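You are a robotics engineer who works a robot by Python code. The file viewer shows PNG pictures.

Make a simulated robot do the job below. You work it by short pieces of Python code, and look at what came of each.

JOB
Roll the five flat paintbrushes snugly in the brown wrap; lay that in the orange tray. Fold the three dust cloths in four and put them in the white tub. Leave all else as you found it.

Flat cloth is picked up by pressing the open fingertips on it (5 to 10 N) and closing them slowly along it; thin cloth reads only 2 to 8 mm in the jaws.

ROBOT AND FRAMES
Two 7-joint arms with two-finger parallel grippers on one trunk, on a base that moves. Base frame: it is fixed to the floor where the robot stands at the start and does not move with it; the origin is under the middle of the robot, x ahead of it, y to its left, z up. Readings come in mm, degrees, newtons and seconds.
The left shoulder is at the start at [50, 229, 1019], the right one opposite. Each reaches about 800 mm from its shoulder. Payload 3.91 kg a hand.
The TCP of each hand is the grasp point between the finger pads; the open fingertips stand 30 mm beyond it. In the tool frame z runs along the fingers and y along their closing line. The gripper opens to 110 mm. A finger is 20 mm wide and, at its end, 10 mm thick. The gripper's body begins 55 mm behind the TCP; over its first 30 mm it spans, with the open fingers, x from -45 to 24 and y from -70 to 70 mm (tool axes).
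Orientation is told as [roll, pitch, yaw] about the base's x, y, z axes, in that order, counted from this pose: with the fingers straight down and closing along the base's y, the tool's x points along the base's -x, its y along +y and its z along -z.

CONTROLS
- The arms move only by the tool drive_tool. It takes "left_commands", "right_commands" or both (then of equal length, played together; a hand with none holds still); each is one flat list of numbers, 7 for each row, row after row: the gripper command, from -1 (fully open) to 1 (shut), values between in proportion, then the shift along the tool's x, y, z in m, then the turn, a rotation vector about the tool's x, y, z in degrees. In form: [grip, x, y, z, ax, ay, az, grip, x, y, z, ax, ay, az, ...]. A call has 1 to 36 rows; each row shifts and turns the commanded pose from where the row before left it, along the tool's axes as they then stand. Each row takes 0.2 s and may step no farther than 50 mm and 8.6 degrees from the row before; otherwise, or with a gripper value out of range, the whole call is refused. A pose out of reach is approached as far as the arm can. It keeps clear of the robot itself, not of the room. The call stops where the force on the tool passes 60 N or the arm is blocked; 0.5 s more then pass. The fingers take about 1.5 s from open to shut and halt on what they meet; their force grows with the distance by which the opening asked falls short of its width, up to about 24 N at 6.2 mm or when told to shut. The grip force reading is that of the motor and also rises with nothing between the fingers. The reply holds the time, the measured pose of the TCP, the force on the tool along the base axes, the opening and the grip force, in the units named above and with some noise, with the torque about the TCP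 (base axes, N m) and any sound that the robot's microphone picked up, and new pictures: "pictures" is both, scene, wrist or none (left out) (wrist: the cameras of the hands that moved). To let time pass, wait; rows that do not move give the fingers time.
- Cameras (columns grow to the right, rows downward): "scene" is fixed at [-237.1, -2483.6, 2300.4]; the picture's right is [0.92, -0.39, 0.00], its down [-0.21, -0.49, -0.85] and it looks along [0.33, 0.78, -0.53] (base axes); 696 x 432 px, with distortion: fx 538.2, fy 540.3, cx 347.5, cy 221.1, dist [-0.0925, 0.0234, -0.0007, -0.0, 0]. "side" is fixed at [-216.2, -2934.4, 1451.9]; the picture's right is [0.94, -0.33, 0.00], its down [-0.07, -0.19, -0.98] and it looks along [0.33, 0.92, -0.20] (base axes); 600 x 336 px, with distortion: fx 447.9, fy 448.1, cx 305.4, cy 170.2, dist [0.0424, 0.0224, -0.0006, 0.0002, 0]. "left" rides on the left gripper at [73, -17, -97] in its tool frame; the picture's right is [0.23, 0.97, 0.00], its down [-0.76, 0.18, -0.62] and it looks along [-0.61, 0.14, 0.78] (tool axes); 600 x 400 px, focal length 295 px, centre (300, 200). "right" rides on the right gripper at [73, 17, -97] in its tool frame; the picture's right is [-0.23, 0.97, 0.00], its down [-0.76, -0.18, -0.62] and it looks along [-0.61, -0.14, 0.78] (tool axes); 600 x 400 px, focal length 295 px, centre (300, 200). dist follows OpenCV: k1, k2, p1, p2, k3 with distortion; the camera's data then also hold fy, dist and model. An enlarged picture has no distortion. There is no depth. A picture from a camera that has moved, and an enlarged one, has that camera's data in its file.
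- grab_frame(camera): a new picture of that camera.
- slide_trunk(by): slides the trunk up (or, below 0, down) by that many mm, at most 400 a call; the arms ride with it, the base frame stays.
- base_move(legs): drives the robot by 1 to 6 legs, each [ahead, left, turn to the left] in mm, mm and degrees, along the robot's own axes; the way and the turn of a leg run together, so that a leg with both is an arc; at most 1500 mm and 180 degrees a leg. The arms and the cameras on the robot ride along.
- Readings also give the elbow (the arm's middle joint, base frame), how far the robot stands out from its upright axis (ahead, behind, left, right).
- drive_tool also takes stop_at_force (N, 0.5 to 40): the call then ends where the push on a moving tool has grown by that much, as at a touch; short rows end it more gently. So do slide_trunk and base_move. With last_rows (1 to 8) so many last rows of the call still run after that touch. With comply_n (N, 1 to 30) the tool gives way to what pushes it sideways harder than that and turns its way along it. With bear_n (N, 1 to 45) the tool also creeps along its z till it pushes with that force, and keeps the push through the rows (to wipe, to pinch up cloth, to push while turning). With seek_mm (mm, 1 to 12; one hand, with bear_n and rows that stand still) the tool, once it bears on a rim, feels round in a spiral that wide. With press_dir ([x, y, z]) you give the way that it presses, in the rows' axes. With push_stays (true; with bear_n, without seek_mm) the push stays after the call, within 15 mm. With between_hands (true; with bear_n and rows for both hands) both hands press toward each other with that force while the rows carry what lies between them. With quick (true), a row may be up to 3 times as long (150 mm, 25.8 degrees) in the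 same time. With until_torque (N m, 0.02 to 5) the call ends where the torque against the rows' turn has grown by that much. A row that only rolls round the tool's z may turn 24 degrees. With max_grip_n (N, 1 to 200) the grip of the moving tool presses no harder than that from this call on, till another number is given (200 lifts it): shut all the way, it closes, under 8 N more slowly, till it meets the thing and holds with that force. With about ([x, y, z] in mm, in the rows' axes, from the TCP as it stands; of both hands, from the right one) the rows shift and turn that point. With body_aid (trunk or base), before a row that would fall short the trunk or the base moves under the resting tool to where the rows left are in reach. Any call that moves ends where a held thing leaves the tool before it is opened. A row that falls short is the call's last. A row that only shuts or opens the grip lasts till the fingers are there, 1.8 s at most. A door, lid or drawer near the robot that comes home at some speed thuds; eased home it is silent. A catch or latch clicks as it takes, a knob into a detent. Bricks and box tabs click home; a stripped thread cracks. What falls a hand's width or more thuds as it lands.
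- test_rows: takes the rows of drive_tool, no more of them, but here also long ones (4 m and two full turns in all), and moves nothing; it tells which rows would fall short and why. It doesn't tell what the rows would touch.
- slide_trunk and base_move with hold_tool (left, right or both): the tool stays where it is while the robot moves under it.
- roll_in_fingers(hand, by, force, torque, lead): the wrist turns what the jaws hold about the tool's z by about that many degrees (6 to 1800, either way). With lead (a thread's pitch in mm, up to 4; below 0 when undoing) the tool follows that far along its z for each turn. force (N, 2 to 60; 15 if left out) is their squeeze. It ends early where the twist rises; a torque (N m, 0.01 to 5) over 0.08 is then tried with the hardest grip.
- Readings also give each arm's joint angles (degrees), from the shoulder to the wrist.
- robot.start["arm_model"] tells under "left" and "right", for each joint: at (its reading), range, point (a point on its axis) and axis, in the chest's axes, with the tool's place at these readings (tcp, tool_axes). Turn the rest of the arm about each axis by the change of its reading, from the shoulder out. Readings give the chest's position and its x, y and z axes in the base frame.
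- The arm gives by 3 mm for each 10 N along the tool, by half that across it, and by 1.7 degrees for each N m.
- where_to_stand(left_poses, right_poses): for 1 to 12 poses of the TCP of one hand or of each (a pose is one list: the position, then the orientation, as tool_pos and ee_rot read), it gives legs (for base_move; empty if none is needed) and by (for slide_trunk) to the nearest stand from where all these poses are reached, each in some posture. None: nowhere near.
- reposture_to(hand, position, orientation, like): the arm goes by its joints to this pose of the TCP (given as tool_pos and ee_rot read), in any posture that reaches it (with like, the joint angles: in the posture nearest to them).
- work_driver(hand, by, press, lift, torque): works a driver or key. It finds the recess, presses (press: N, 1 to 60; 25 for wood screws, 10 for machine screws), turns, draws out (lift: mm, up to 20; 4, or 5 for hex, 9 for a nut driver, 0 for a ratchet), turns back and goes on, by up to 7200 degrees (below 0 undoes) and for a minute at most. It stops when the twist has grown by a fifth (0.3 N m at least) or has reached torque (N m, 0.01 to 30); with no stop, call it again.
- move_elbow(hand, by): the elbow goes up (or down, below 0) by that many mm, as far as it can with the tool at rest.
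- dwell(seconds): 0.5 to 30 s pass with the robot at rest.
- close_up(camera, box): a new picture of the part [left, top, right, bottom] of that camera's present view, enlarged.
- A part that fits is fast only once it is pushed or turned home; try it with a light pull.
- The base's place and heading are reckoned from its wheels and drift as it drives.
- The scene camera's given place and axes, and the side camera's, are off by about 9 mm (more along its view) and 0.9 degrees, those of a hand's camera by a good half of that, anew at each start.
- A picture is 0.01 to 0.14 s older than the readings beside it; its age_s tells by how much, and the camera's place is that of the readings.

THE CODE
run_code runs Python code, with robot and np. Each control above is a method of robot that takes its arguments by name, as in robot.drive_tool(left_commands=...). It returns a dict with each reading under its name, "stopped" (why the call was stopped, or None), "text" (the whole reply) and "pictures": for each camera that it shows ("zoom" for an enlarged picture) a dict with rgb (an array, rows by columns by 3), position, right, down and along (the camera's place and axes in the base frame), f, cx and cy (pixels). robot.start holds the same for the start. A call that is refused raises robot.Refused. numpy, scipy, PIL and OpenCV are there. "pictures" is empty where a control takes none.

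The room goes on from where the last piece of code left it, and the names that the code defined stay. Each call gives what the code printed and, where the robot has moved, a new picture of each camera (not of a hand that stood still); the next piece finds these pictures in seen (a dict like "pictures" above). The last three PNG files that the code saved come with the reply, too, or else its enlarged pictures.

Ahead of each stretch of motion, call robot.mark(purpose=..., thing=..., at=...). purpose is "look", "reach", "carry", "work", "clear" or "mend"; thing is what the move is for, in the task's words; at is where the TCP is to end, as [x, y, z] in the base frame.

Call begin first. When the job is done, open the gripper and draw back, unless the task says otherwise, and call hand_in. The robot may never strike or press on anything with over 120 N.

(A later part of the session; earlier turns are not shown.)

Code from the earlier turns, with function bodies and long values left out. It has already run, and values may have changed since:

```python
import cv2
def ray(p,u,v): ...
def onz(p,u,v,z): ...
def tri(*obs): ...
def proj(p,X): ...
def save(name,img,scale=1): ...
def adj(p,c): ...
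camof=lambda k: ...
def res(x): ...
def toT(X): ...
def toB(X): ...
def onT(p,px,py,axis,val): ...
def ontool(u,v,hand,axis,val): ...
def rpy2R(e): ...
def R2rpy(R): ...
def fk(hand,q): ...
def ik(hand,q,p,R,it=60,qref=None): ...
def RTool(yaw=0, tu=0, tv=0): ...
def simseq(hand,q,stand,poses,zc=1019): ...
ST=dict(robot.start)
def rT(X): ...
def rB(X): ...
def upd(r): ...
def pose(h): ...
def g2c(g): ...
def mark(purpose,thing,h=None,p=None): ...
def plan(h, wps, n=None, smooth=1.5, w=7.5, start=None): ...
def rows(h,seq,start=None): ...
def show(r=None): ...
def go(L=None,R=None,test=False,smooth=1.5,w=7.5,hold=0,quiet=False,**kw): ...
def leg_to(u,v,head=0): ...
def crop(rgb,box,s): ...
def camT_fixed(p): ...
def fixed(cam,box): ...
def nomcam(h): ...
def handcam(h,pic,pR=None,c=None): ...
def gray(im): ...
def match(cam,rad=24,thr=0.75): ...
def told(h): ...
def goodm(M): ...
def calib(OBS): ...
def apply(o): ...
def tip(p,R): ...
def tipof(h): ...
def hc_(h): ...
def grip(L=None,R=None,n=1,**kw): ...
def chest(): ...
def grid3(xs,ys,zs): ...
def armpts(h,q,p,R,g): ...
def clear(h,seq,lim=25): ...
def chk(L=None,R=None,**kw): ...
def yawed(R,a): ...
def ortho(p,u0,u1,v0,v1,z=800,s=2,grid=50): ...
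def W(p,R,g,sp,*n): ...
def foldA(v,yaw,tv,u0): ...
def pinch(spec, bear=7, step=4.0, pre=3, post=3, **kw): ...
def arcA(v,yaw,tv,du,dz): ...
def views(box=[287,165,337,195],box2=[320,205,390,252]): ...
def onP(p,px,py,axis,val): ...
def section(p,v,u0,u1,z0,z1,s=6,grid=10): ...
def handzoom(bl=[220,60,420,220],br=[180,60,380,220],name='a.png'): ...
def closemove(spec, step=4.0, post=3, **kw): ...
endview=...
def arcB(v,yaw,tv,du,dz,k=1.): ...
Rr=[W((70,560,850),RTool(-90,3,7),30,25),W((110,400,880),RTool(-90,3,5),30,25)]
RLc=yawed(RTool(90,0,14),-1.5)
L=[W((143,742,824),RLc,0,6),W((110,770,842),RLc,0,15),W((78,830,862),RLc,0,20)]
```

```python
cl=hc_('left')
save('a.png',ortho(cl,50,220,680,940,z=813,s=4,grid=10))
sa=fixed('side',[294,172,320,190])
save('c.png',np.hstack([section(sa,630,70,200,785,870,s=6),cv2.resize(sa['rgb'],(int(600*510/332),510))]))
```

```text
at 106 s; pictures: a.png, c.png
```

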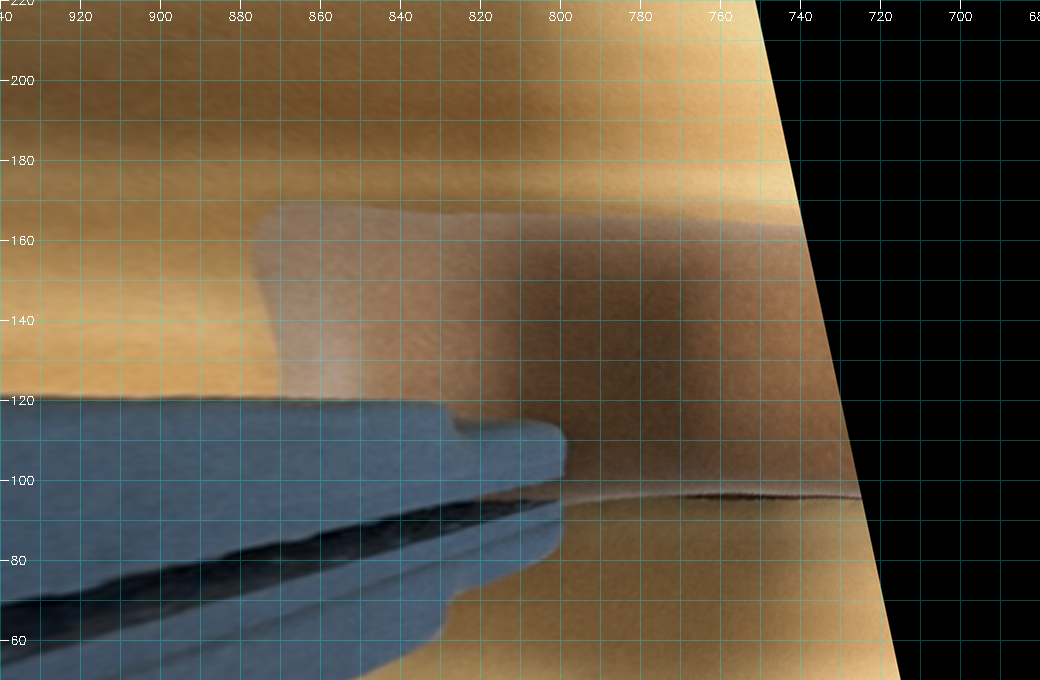

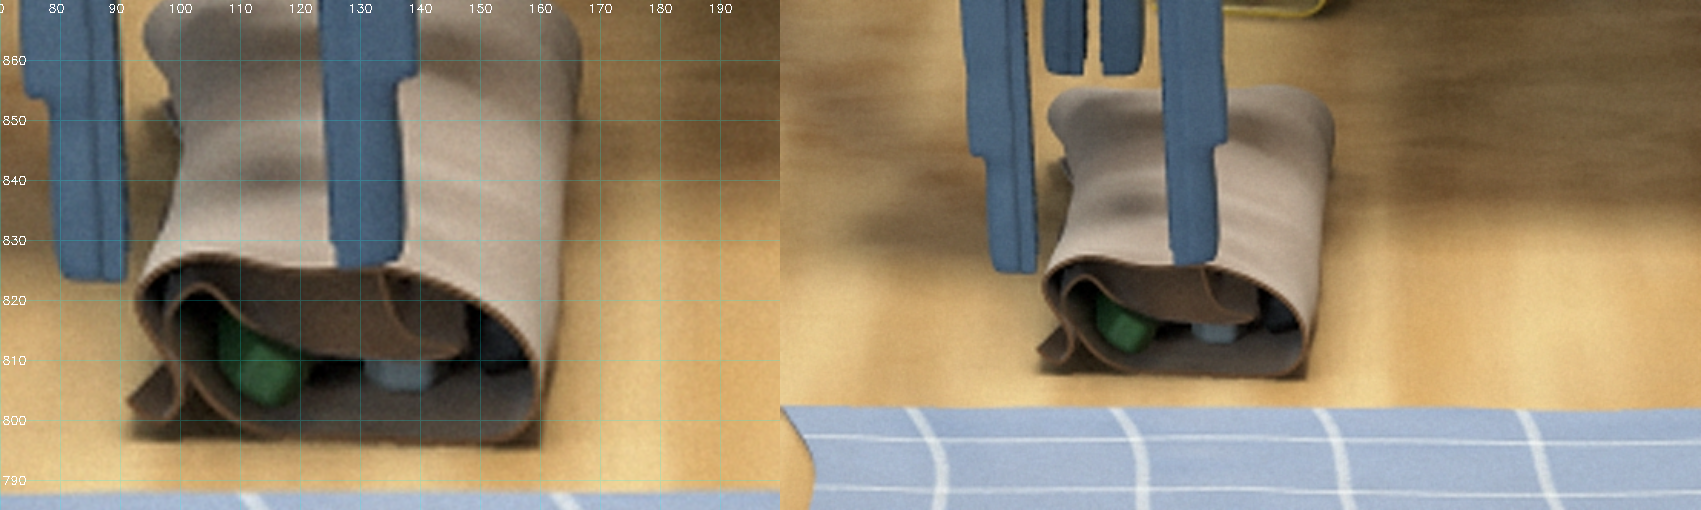

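```python
RLc=RTool(87.5,0,0)
L=[W((108,770,846),RTool(88,3,10),60,5),W((126,745,838),RTool(87.5,5,5),86,7),W((130,742,822),RTool(87.5,1,1),84,8),W((130,742,801),RLc,84,7)]
if chk(L)>8:
    mark('mend','rolled brown wrap','left',L[-1][0])
    r=go(L,quiet=True);print(tipof('left'),ST['left_contact_force'],ST['left_finger_gap'])
    r=grip(L=0,n=3,max_grip_n=200);show()
    sa=fixed('side',[294,172,320,190]);s1=section(sa,630,70,200,785,870,s=5)
    L=[W((128,742,815),RLc,0,4)]
    r=go(L,hold=3);print(tipof('left'))
    sa=fixed('side',[294,172,320,190]);save('c.png',np.hstack([s1,section(sa,630,70,200,785,870,s=5)]))
```

```text
14 rows every row is in reach
left clear {('wrist', 'shelf'): (10, 8)} ikerr 0 q end [ 95.  38. -96. 106. -87.  86. -25.]
[130.  742.2 801.3] [0.0, -0.3, 0.0] 83.1
left [130.4 742.  831.8] z [-0.01, 0.0, -1.0] y [-1.0, 0.04, 0.01] gap 31.3 gf 21.8 F [ 0.9 -1.1  1.4] elbow [  -3.9 1013.  1038. ] q [ 95.  38. -96. 106. -87.  87. -26.]
right [108.5 397.2 910. ] z [0.05, 0.09, -0.99] y [1.0, 0.0, 0.05] gap 30.4 gf 0.0 F [ 0.7  0.  -0.3] elbow [ -78.5  136.1 1102. ] q [ 117.   55. -107.  115.  -74.   83.  -33.]
t 111.7 chest [-306.8  606.5 1019.1] stopped None
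left [127.9 742.  844.2] z [0.0, -0.01, -1.0] y [-1.0, 0.04, -0.0] gap 29.4 gf 23.6 F [-0.6 -0.5 -0.9] elbow [  -5.9 1015.3 1043. ] q [ 96.  38. -95. 106. -86.  87. -25.]
right [108.7 397.4 910. ] z [0.05, 0.09, -0.99] y [1.0, 0.0, 0.05] gap 30.4 gf 0.1 F [0.6 0.1 0.1] elbow [ -78.5  136.1 1102. ] q [ 117.   55. -107.  115.  -74.   83.  -33.]
t 113.5 chest [-306.8  606.6 1019.2] stopped None
  > left joints allow a turn about the tool's z of: [140.0, -200.0]
  > stops so far: 1
[127.9 741.9 814.2]
at 114 s; pictures: scene, left, side, c.png
```

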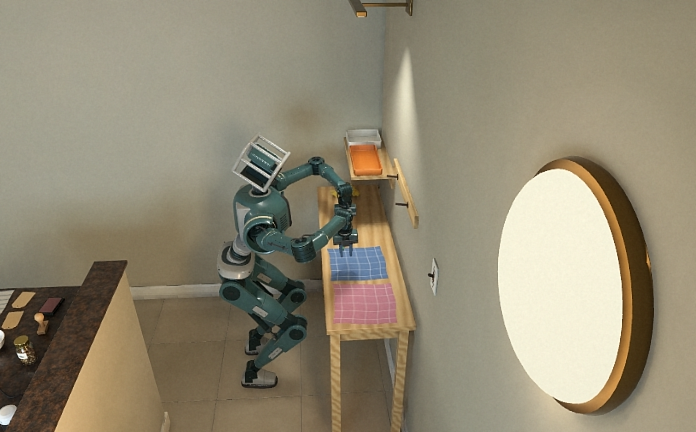

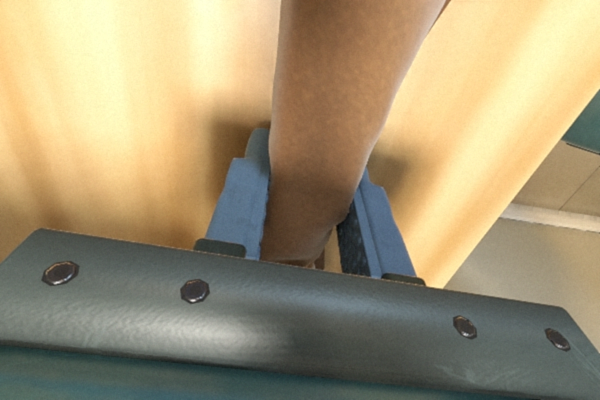

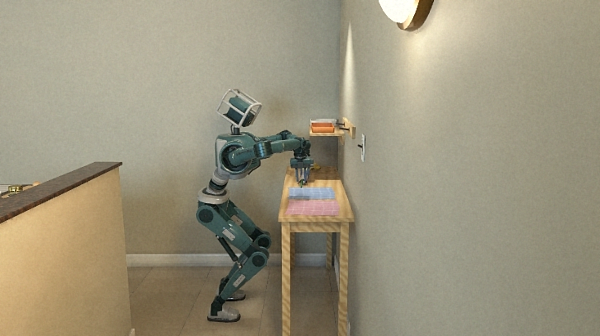

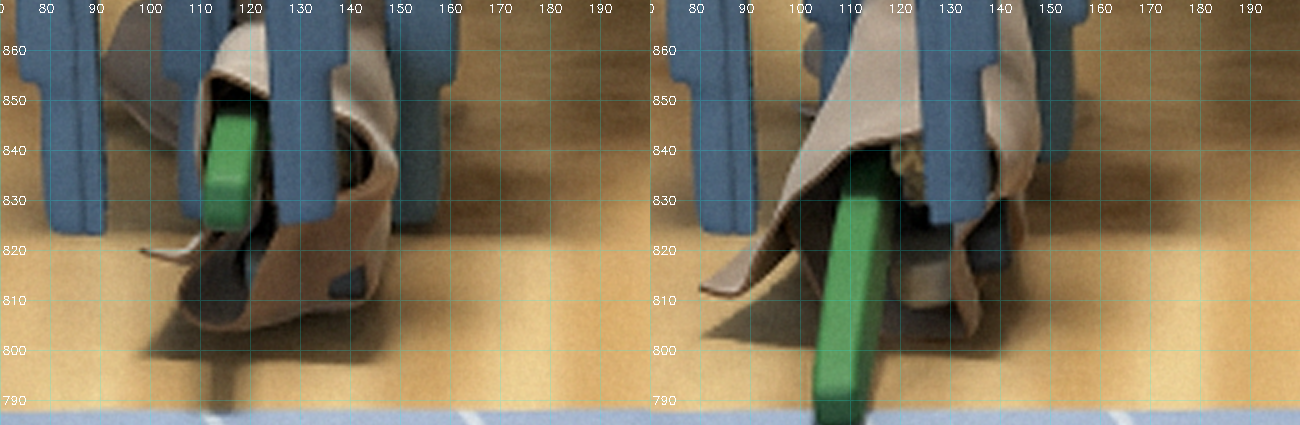

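```python
sa=fixed('side',[288,168,324,194]);sb=fixed('scene',[325,215,375,262])
save('a.png',np.hstack([sa['rgb'],sb['rgb'][50:382]]))
zl=robot.close_up(camera='left',box=[150,0,500,290])['pictures']['zoom'];save('b.png',zl['rgb'])
cr=hc_('right');print(ST['time_s'])
```

```text
113.5
at 117 s; pictures: a.png, b.png
```

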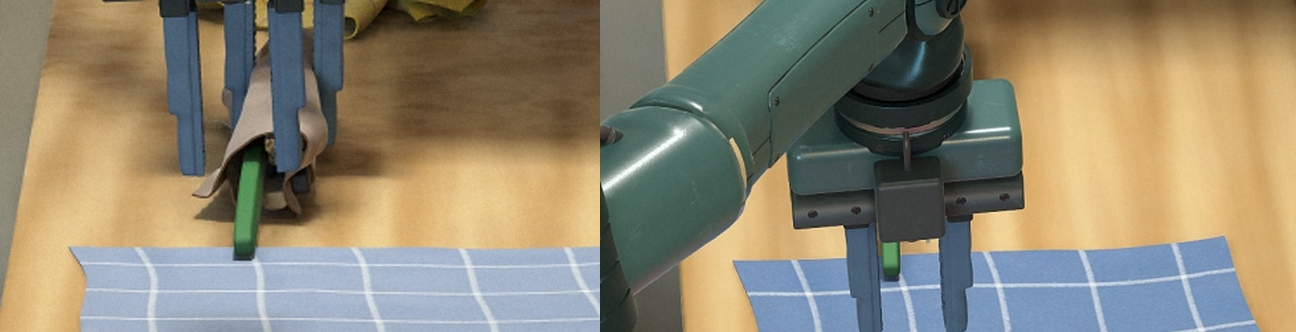

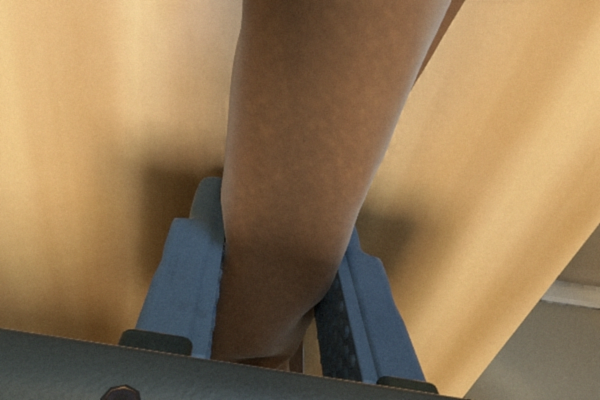

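```python
mark('mend','rolled brown wrap','left',tip((128,742,803),RLc))
r=go(L=[W((128,742,803),RLc,0,4)],quiet=True);print(tipof('left'),ST['left_contact_force'],ST['left_finger_gap'])
r=go(L=[W((128,742,803),RLc,32,4,1),W((128,742,803),RLc,62,4,6)],smooth=0.2);print(tipof('left'))
sa=fixed('side',[294,172,320,192]);save('c.png',np.hstack([section(sa,630,70,200,770,870,s=5),cv2.resize(sa['rgb'],(int(600*500/332),500))]))
```

```text
[128.4 741.7 805.1] [-0.5, -0.6, 3.7] 29.1
left [127.3 742.5 830.9] z [-0.0, -0.0, -1.0] y [-1.0, 0.04, 0.0] gap 61.7 gf 0.1 F [ 0.2 -0.3  0.1] elbow [  -5.5 1015.6 1037.1] q [ 94.  38. -96. 106. -87.  86. -25.]
right [108.6 397.4 910. ] z [0.05, 0.09, -0.99] y [1.0, 0.0, 0.05] gap 30.4 gf 0.1 F [0.5 0.3 0.2] elbow [ -78.5  136.1 1102. ] q [ 117.   55. -107.  115.  -74.   83.  -33.]
t 120.4 chest [-306.8  606.6 1019.2] stopped None
  > left joints allow a turn about the tool's z of: [140.0, -200.0]
  > stops so far: 1
[127.2 742.4 800.9]
at 120 s; pictures: scene, left, side, c.png
```

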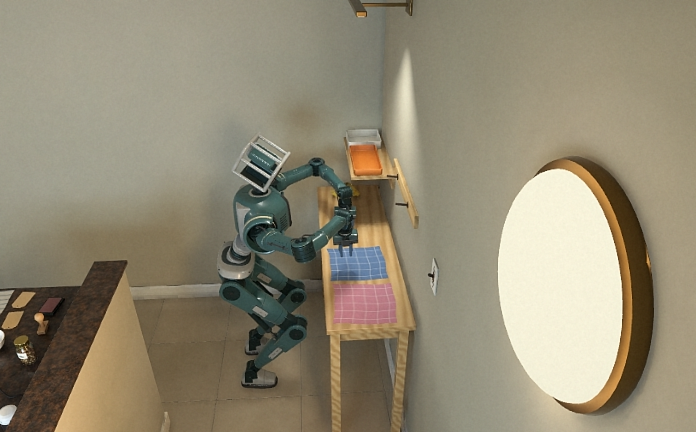

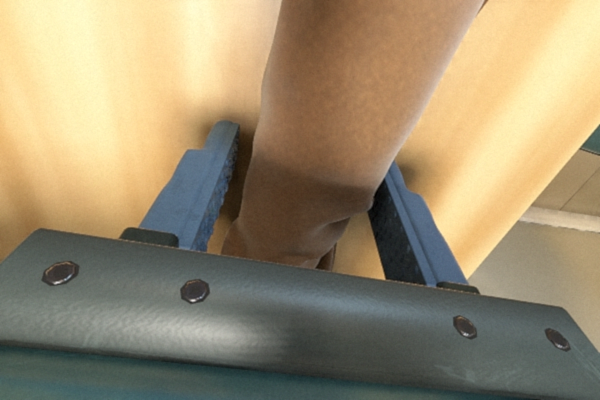

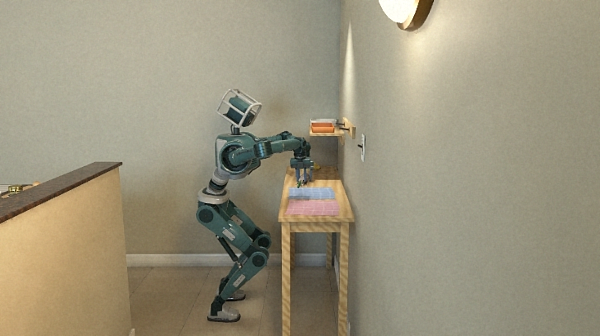

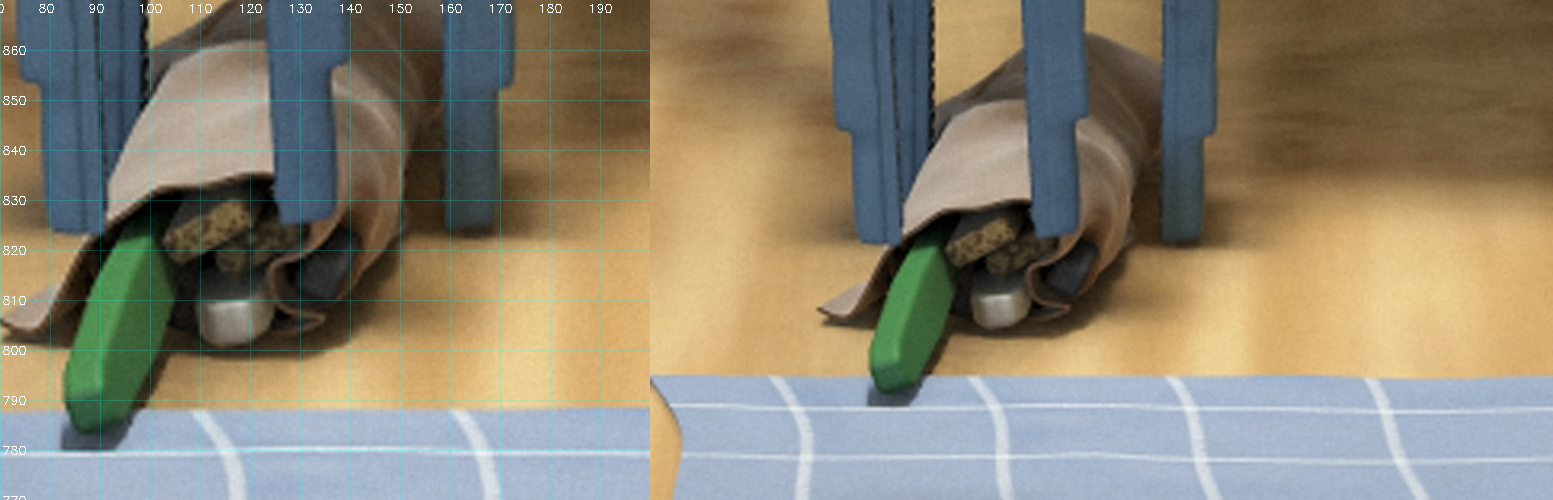

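```python
RRm=RTool(-90,0,50)
L=[W((127,742,812),RTool(88,6,0),70,6),W((127,744,852),RTool(88,18,0),70,14),W((122,850,862),RTool(88,18,-8),70,25)]
Rr=[W((95,470,875),RTool(-90,2,28),30,20),W((90,560,850),RRm,30,20)]
if chk(L,Rr)>8:
    mark('mend','green paintbrush','right',Rr[-1][0])
    r=go(L,Rr);print(tipof('left'),tipof('right'))
    cl,cr=hc_('left'),hc_('right')
    save('a.png',np.hstack([ortho(cl,50,210,740,920,z=815,s=3.5,grid=10),ortho(cr,50,210,530,740,z=810,s=3.5,grid=10)]))
    zl,zr=handzoom([150,0,500,250],[100,0,450,250],'b.png')
```

```text
11 rows every row is in reach
left clear {} ikerr 0 q end [100.  69. -92. 124. -93.  78. -37.]
right clear {} ikerr 0 q end [  94.   56. -101.  119.  -59.   41.  -43.]
between hands (137, 'cam', 'cam', 4)
left [113.1 853.8 889.9] z [0.31, -0.14, -0.94] y [-0.95, 0.04, -0.32] gap 69.8 gf 0.1 F [ 0.1 -0.5 -0.4] elbow [-131.2 1118.6 1041. ] q [100.  68. -92. 124. -93.  78. -37.]
right [ 90.2 536.8 869.2] z [-0.0, 0.77, -0.64] y [1.0, -0.0, -0.0] gap 30.4 gf 0.1 F [ 0.7 -0.4  0.1] elbow [ -63.   133.9 1027.9] q [  94.   56. -100.  119.  -59.   41.  -43.]
t 125.4 chest [-306.9  606.6 1018.7] stopped None
  > left joints allow a turn about the tool's z of: [130.0, -210.0]
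  > right joints allow a turn about the tool's z of: [260.0, -130.0]
  > stops so far: 1
[122.3 849.6 861.7] [ 90.2 559.8 849.9]
at 125 s; pictures: scene, right, left, side, a.png, b.png
```

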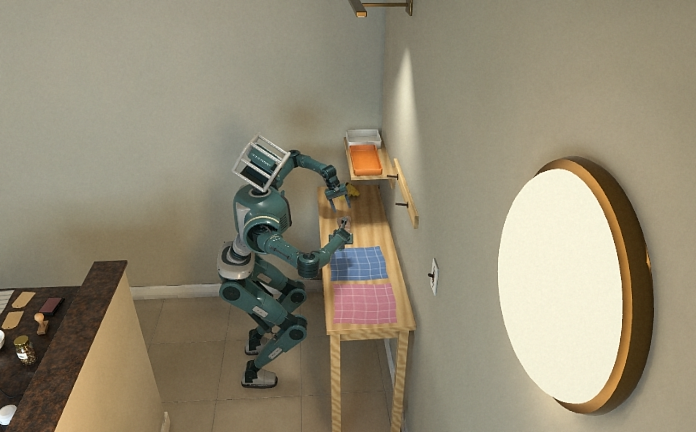

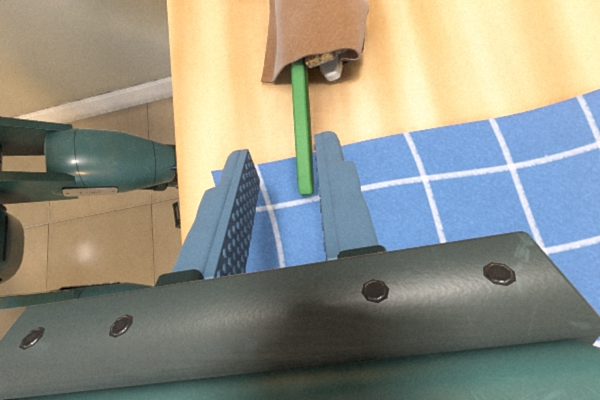

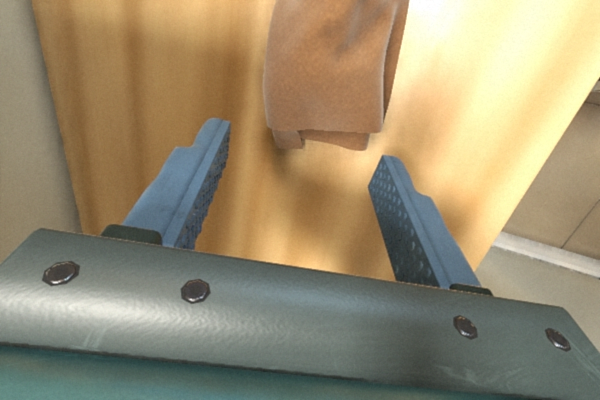

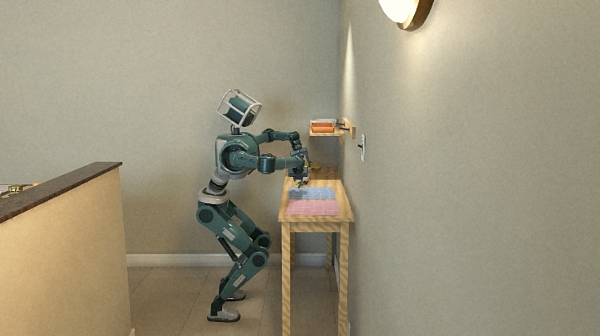

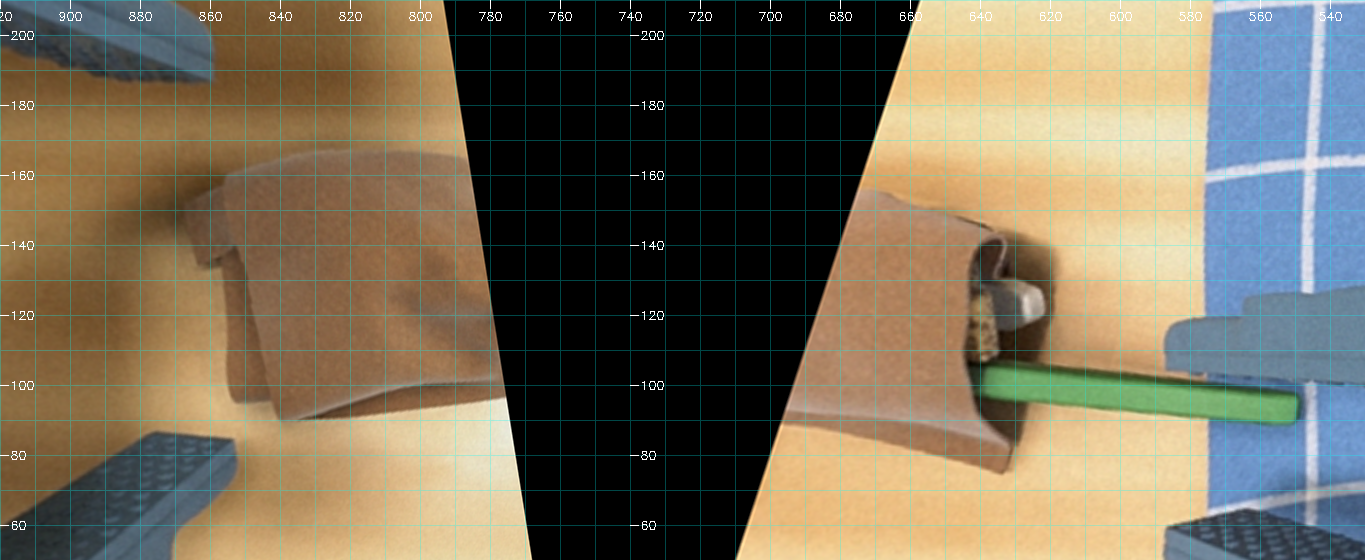

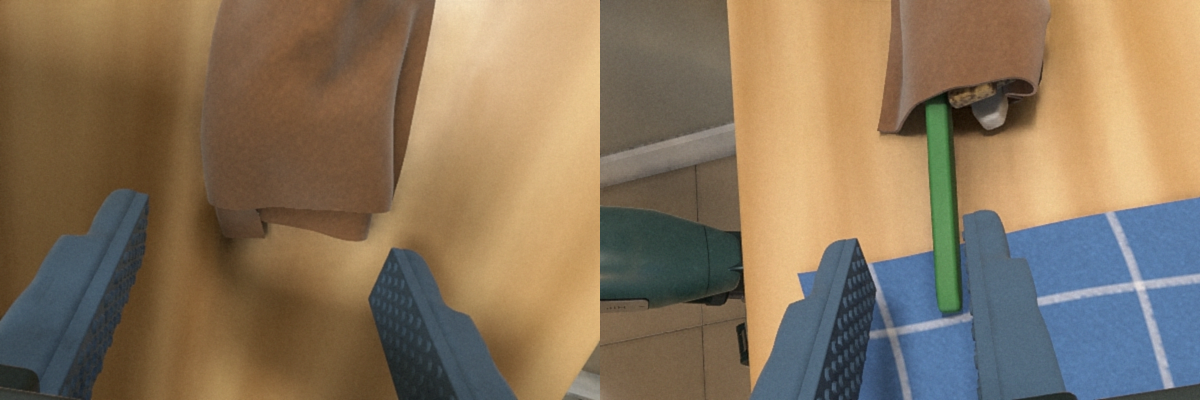

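```python
sa=fixed('side',[292,168,322,192]);sb=fixed('scene',[332,208,366,246])
save('a.png',sa['rgb'],1.6);save('c.png',sb['rgb'],1.6)
zr=robot.close_up(camera='right',box=[255,0,385,100])['pictures']['zoom'];save('b.png',zr['rgb'],1.6)
```

```text
at 125 s; pictures: a.png, c.png, b.png
```

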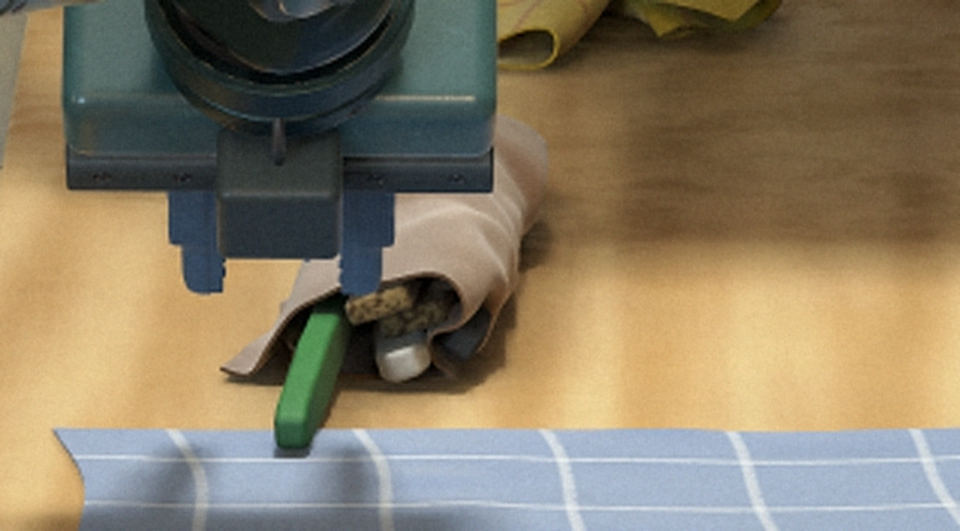

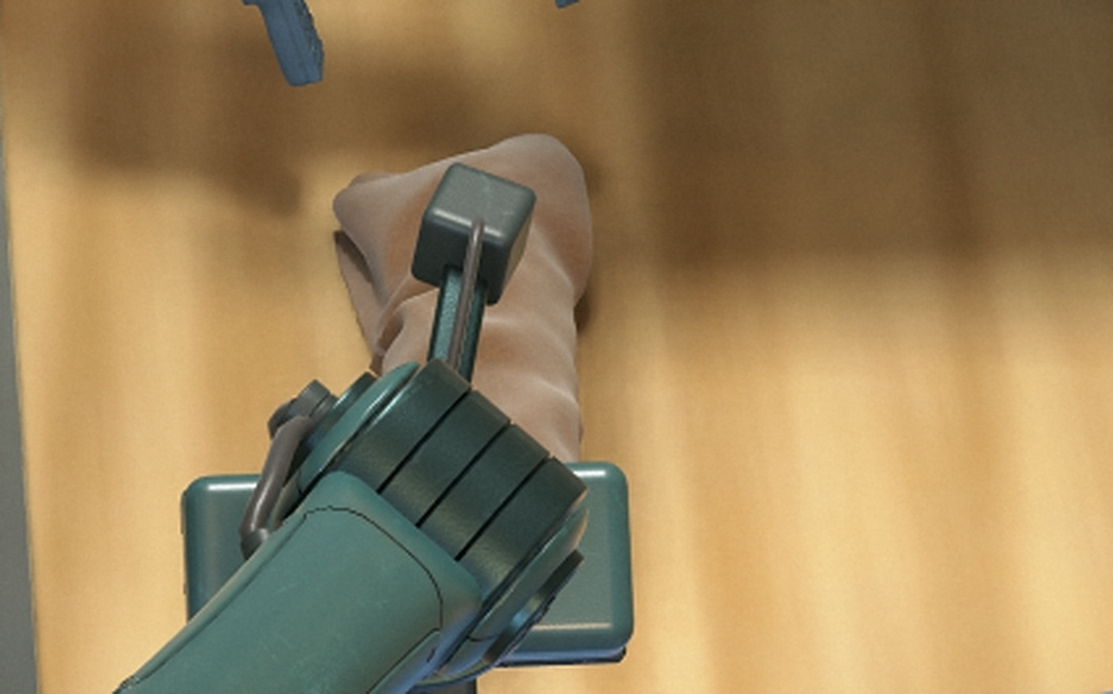

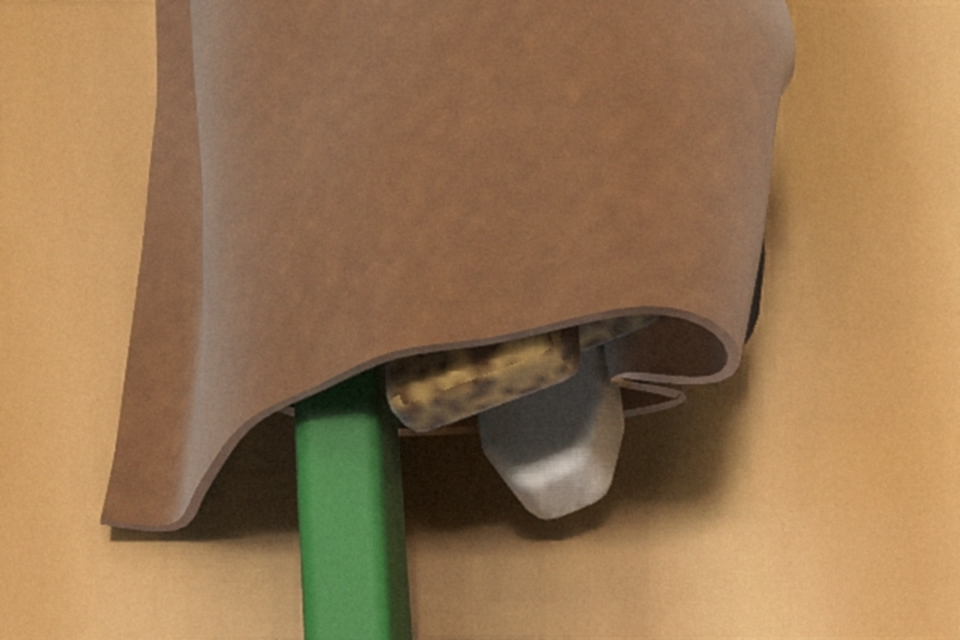

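```python
Rv=RTool(88,15,10)
L=[W((120,735,885),Rv,90,25)]
if chk(L)>8:
    mark('look','rolled brown wrap','left',L[-1][0])
    r=go(L);print(tipof('left'))
    cl=hc_('left')
    save('a.png',ortho(cl,50,210,620,900,z=818,s=4,grid=10))
    zl=robot.close_up(camera='left',box=[150,0,500,260])['pictures']['zoom'];save('b.png',zl['rgb'],1.6)
```

```text
7 rows every row is in reach
left clear {} ikerr 0 q end [106.  34. -94. 116. -92.  97. -10.]
left [112.5 729.5 913.9] z [0.25, 0.18, -0.95] y [-0.97, 0.04, -0.25] gap 88.7 gf 0.1 F [ 0.2 -0.2 -0.3] elbow [  -1.2  992.6 1094.2] q [106.  34. -94. 116. -92.  97. -10.]
right [ 90.2 536.8 869.2] z [-0.0, 0.77, -0.64] y [1.0, -0.0, -0.0] gap 30.4 gf 0.0 F [ 0.6 -0.5  0.3] elbow [ -63.   133.9 1028.9] q [  94.   56. -100.  119.  -59.   41.  -43.]
t 127.1 chest [-306.8  606.6 1019.6] stopped None
  > left joints allow a turn about the tool's z of: [160.0, -180.0]
  > stops so far: 1
[120.1 734.7 885.4]
at 127 s; pictures: scene, left, side, a.png, b.png
```

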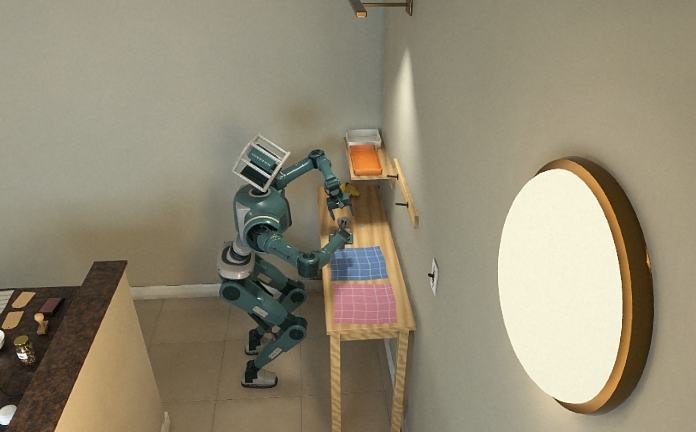

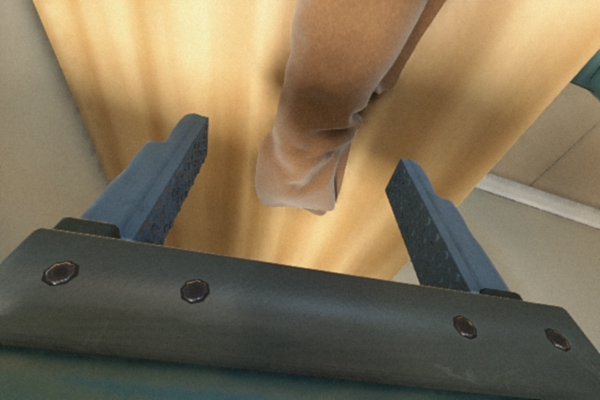

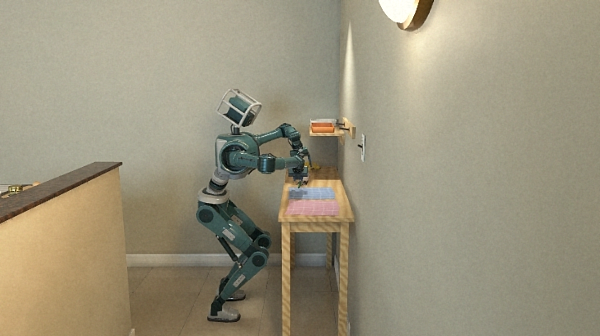

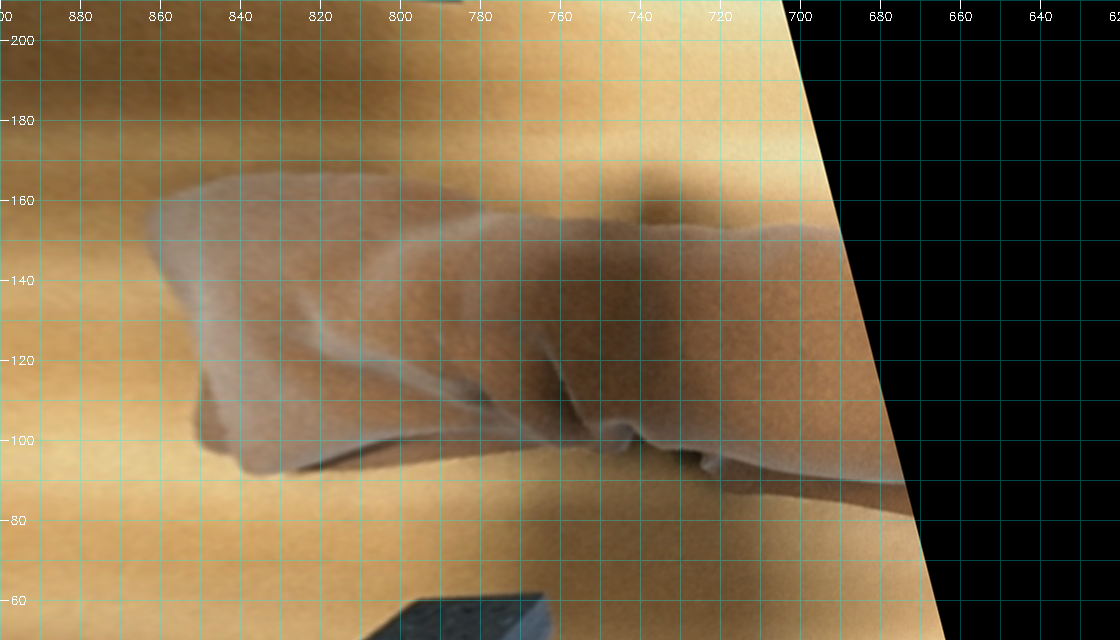

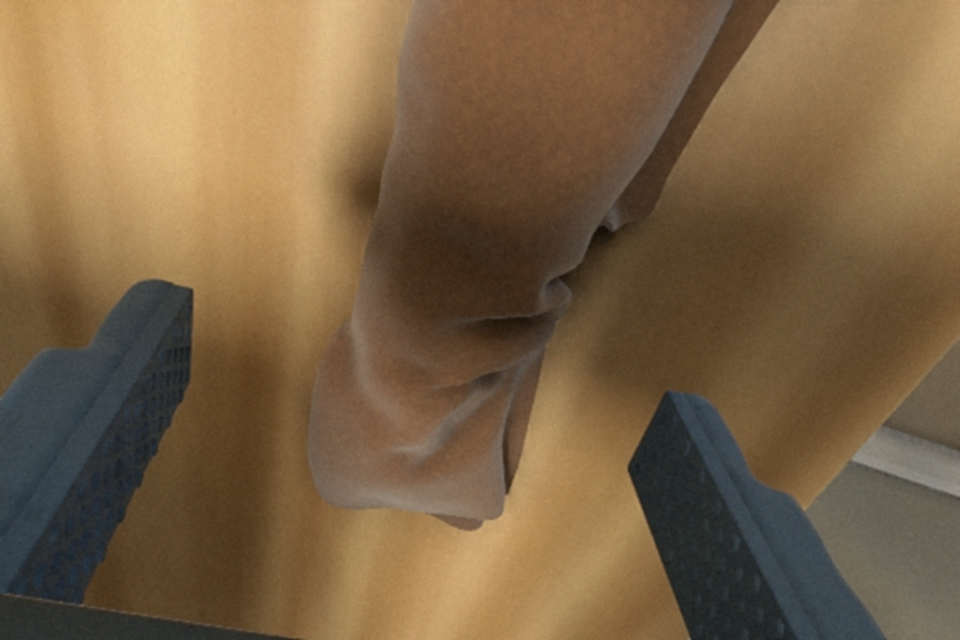

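```python
RRn=RTool(-11,-1,0)
L=[W((90,850,865),RTool(88,12,-6),40,25)]
Rr=[W((70,600,850),RTool(-50,0,22),28,20),W((78,656,838),RRn,28,15),W((81,656,815),RRn,28,8),W((82,656,802.5),RRn,28,5)]
if chk(L,Rr)>8:
    mark('mend','brown wrap','right',Rr[-1][0])
    r=go(L,Rr);print(tipof('right'))
    zr=robot.close_up(camera='right',box=[160,40,460,260])['pictures']['zoom'];save('b.png',zr['rgb'],1.5)
    sa=fixed('side',[292,170,320,192]);save('c.png',section(sa,645,40,190,775,870,s=6))
```

```text
20 rows every row is in reach
left clear {} ikerr 0 q end [101.  68. -91. 126. -88.  84. -35.]
right clear {} ikerr 0 q end [ 105.    6. -105.   96.  -75.   75.  -83.]
between hands (12, 'cam', 'body', 12)
left [ 84.1 853.6 894.3] z [0.21, -0.11, -0.97] y [-0.98, 0.03, -0.21] gap 41.9 gf 0.0 F [ 0.  -0.4 -0.2] elbow [-132.4 1118.7 1044.7] q [102.  68. -91. 126. -87.  84. -35.]
right [ 82.4 655.9 832.7] z [-0.01, -0.0, -1.0] y [0.19, 0.98, -0.0] gap 27.3 gf 0.1 F [1.  0.2 0.4] elbow [  46.5  366.1 1095.1] q [ 105.    6. -105.   96.  -75.   75.  -83.]
t 131.4 chest [-306.9  606.9 1018.3] stopped None
  > left joints allow a turn about the tool's z of: [130.0, -200.0]
  > right joints allow a turn about the tool's z of: [290.0, -90.0]
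  > stops so far: 1
[ 82.  655.9 802.7]
at 131 s; pictures: scene, right, left, side, b.png, c.png
```

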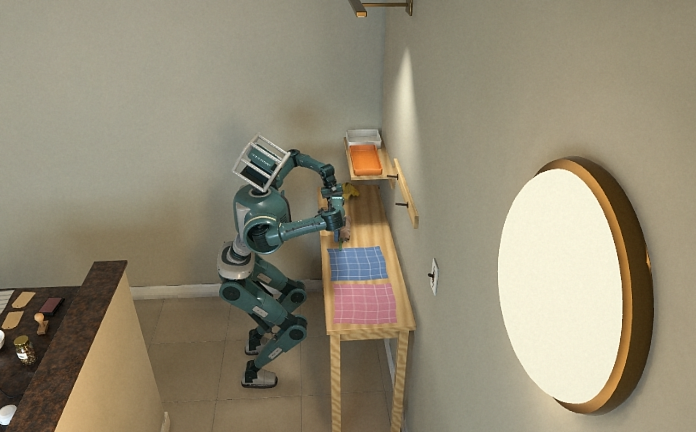

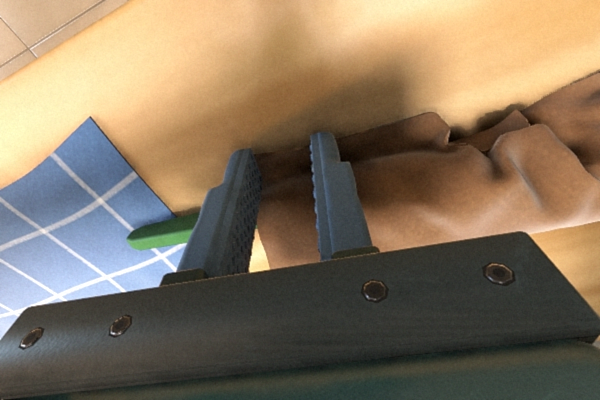

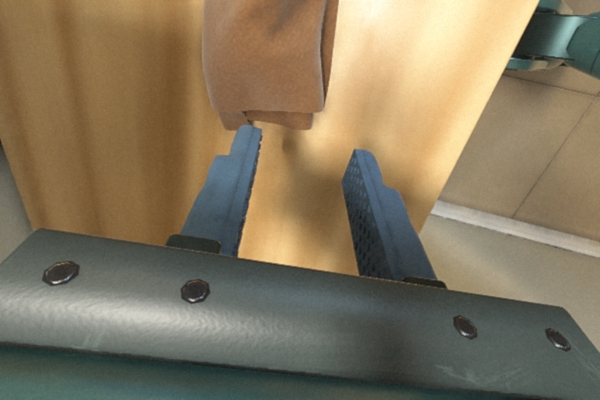

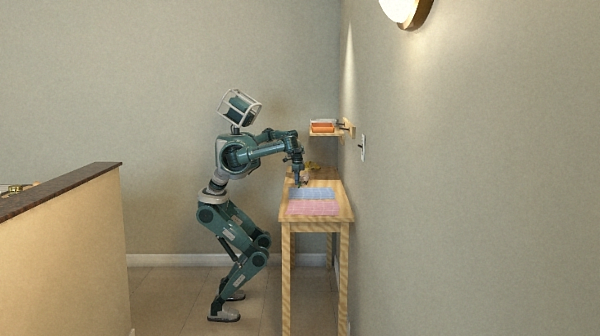

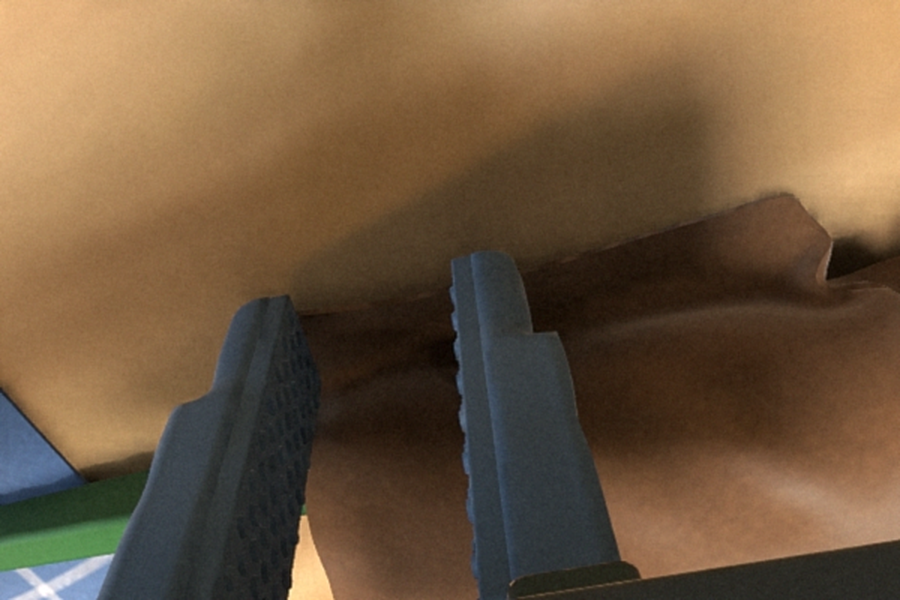

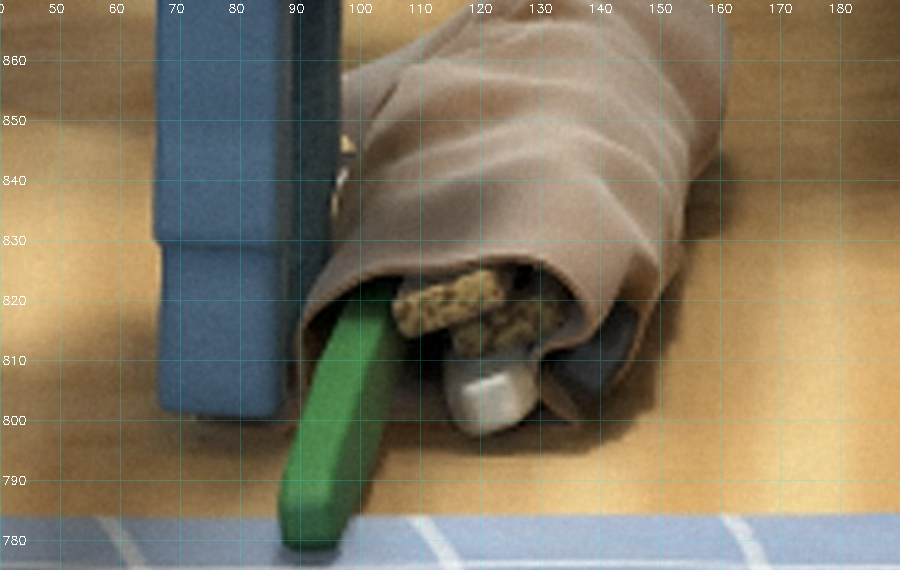

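```python
mark('mend','brown wrap','right')
r=pinch({'right':None},bear=6,max_grip_n=15)
if 1.5<ST['right_finger_gap']<8:
    Rr=[W((78,654,820),RRn,0,8),W((88,650,850),RTool(-8,-8,0),0,10)]
    mark('mend','brown wrap','right',Rr[-1][0])
    r=go(R=Rr);print(tipof('right'))
    sa=fixed('side',[288,165,324,192]);save('c.png',sa['rgb'],1.5)
```

```text
left [ 83.8 853.4 894.3] z [0.21, -0.11, -0.97] y [-0.98, 0.03, -0.21] gap 41.9 gf 0.1 F [ 0.  -0.4 -0.2] elbow [-131.6 1118.7 1045. ] q [102.  68. -91. 126. -87.  84. -35.]
right [ 82.7 656.5 829.6] z [-0.01, 0.0, -1.0] y [0.19, 0.98, 0.0] gap 2.8 gf 12.9 F [0.  0.5 6.1] elbow [  46.4  366.1 1092. ] q [ 105.    6. -106.   96.  -76.   75.  -83.]
t 135.2 chest [-307.2  606.8 1018.3] stopped None
  > right joints allow a turn about the tool's z of: [290.0, -90.0]
  > stops so far: 1
right tip [ 82.5 656.6 799.6]
left [ 84.  853.5 894.1] z [0.21, -0.11, -0.97] y [-0.98, 0.03, -0.21] gap 41.9 gf 0.1 F [ 0.  -0.4 -0.3] elbow [-131.6 1118.7 1045. ] q [102.  68. -91. 126. -87.  84. -35.]
right [ 92.3 650.6 877.6] z [-0.15, -0.0, -0.99] y [0.14, 0.99, -0.02] gap 2.5 gf 14.5 F [ 0.3 -0.1 -0.7] elbow [  45.   361.4 1097.8] q [ 106.    7. -100.   89.  -66.   84.  -93.]
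t 137.2 chest [-306.9  606.9 1018.3] stopped None
  > right joints allow a turn about the tool's z of: [300.0, -80.0]
  > stops so far: 1
[ 87.9 650.5 847.9]
at 137 s; pictures: scene, right, side, c.png
```

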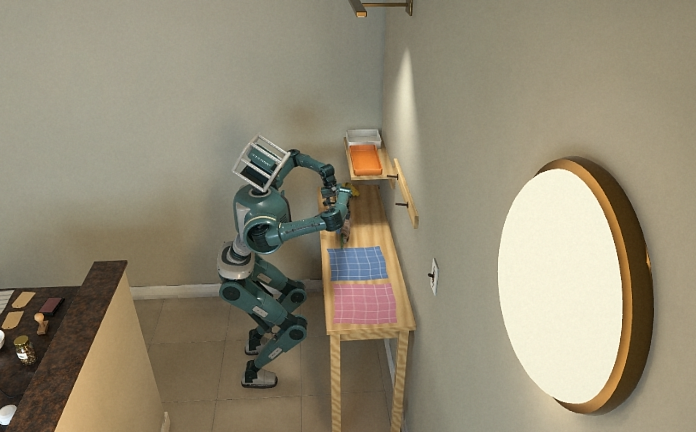

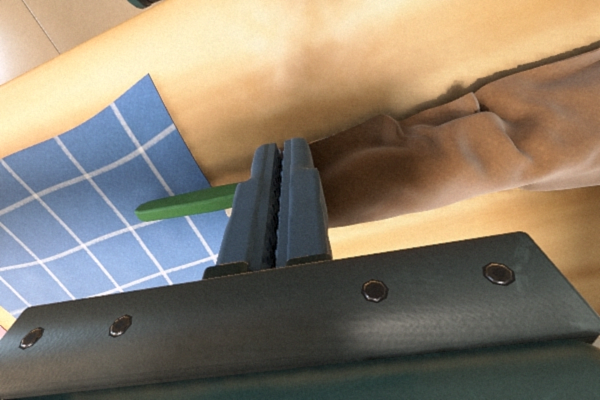

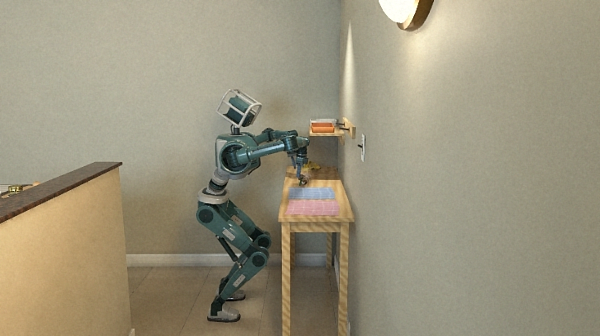

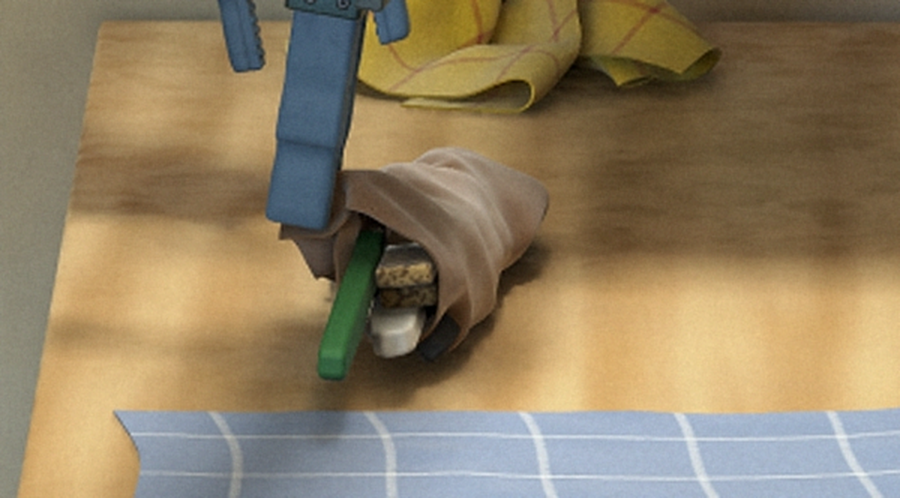

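```python
sa=fixed('side',[294,171,312,187]);save('c.png',sa['rgb'],2)
zr=robot.close_up(camera='right',box=[260,40,600,260])['pictures']['zoom'];save('b.png',zr['rgb'],1.8)
zl=robot.grab_frame(camera='left')['pictures']['left'];save('a.png',zl['rgb'],1.6)
```

```text
at 141 s; pictures: c.png, b.png, a.png
```

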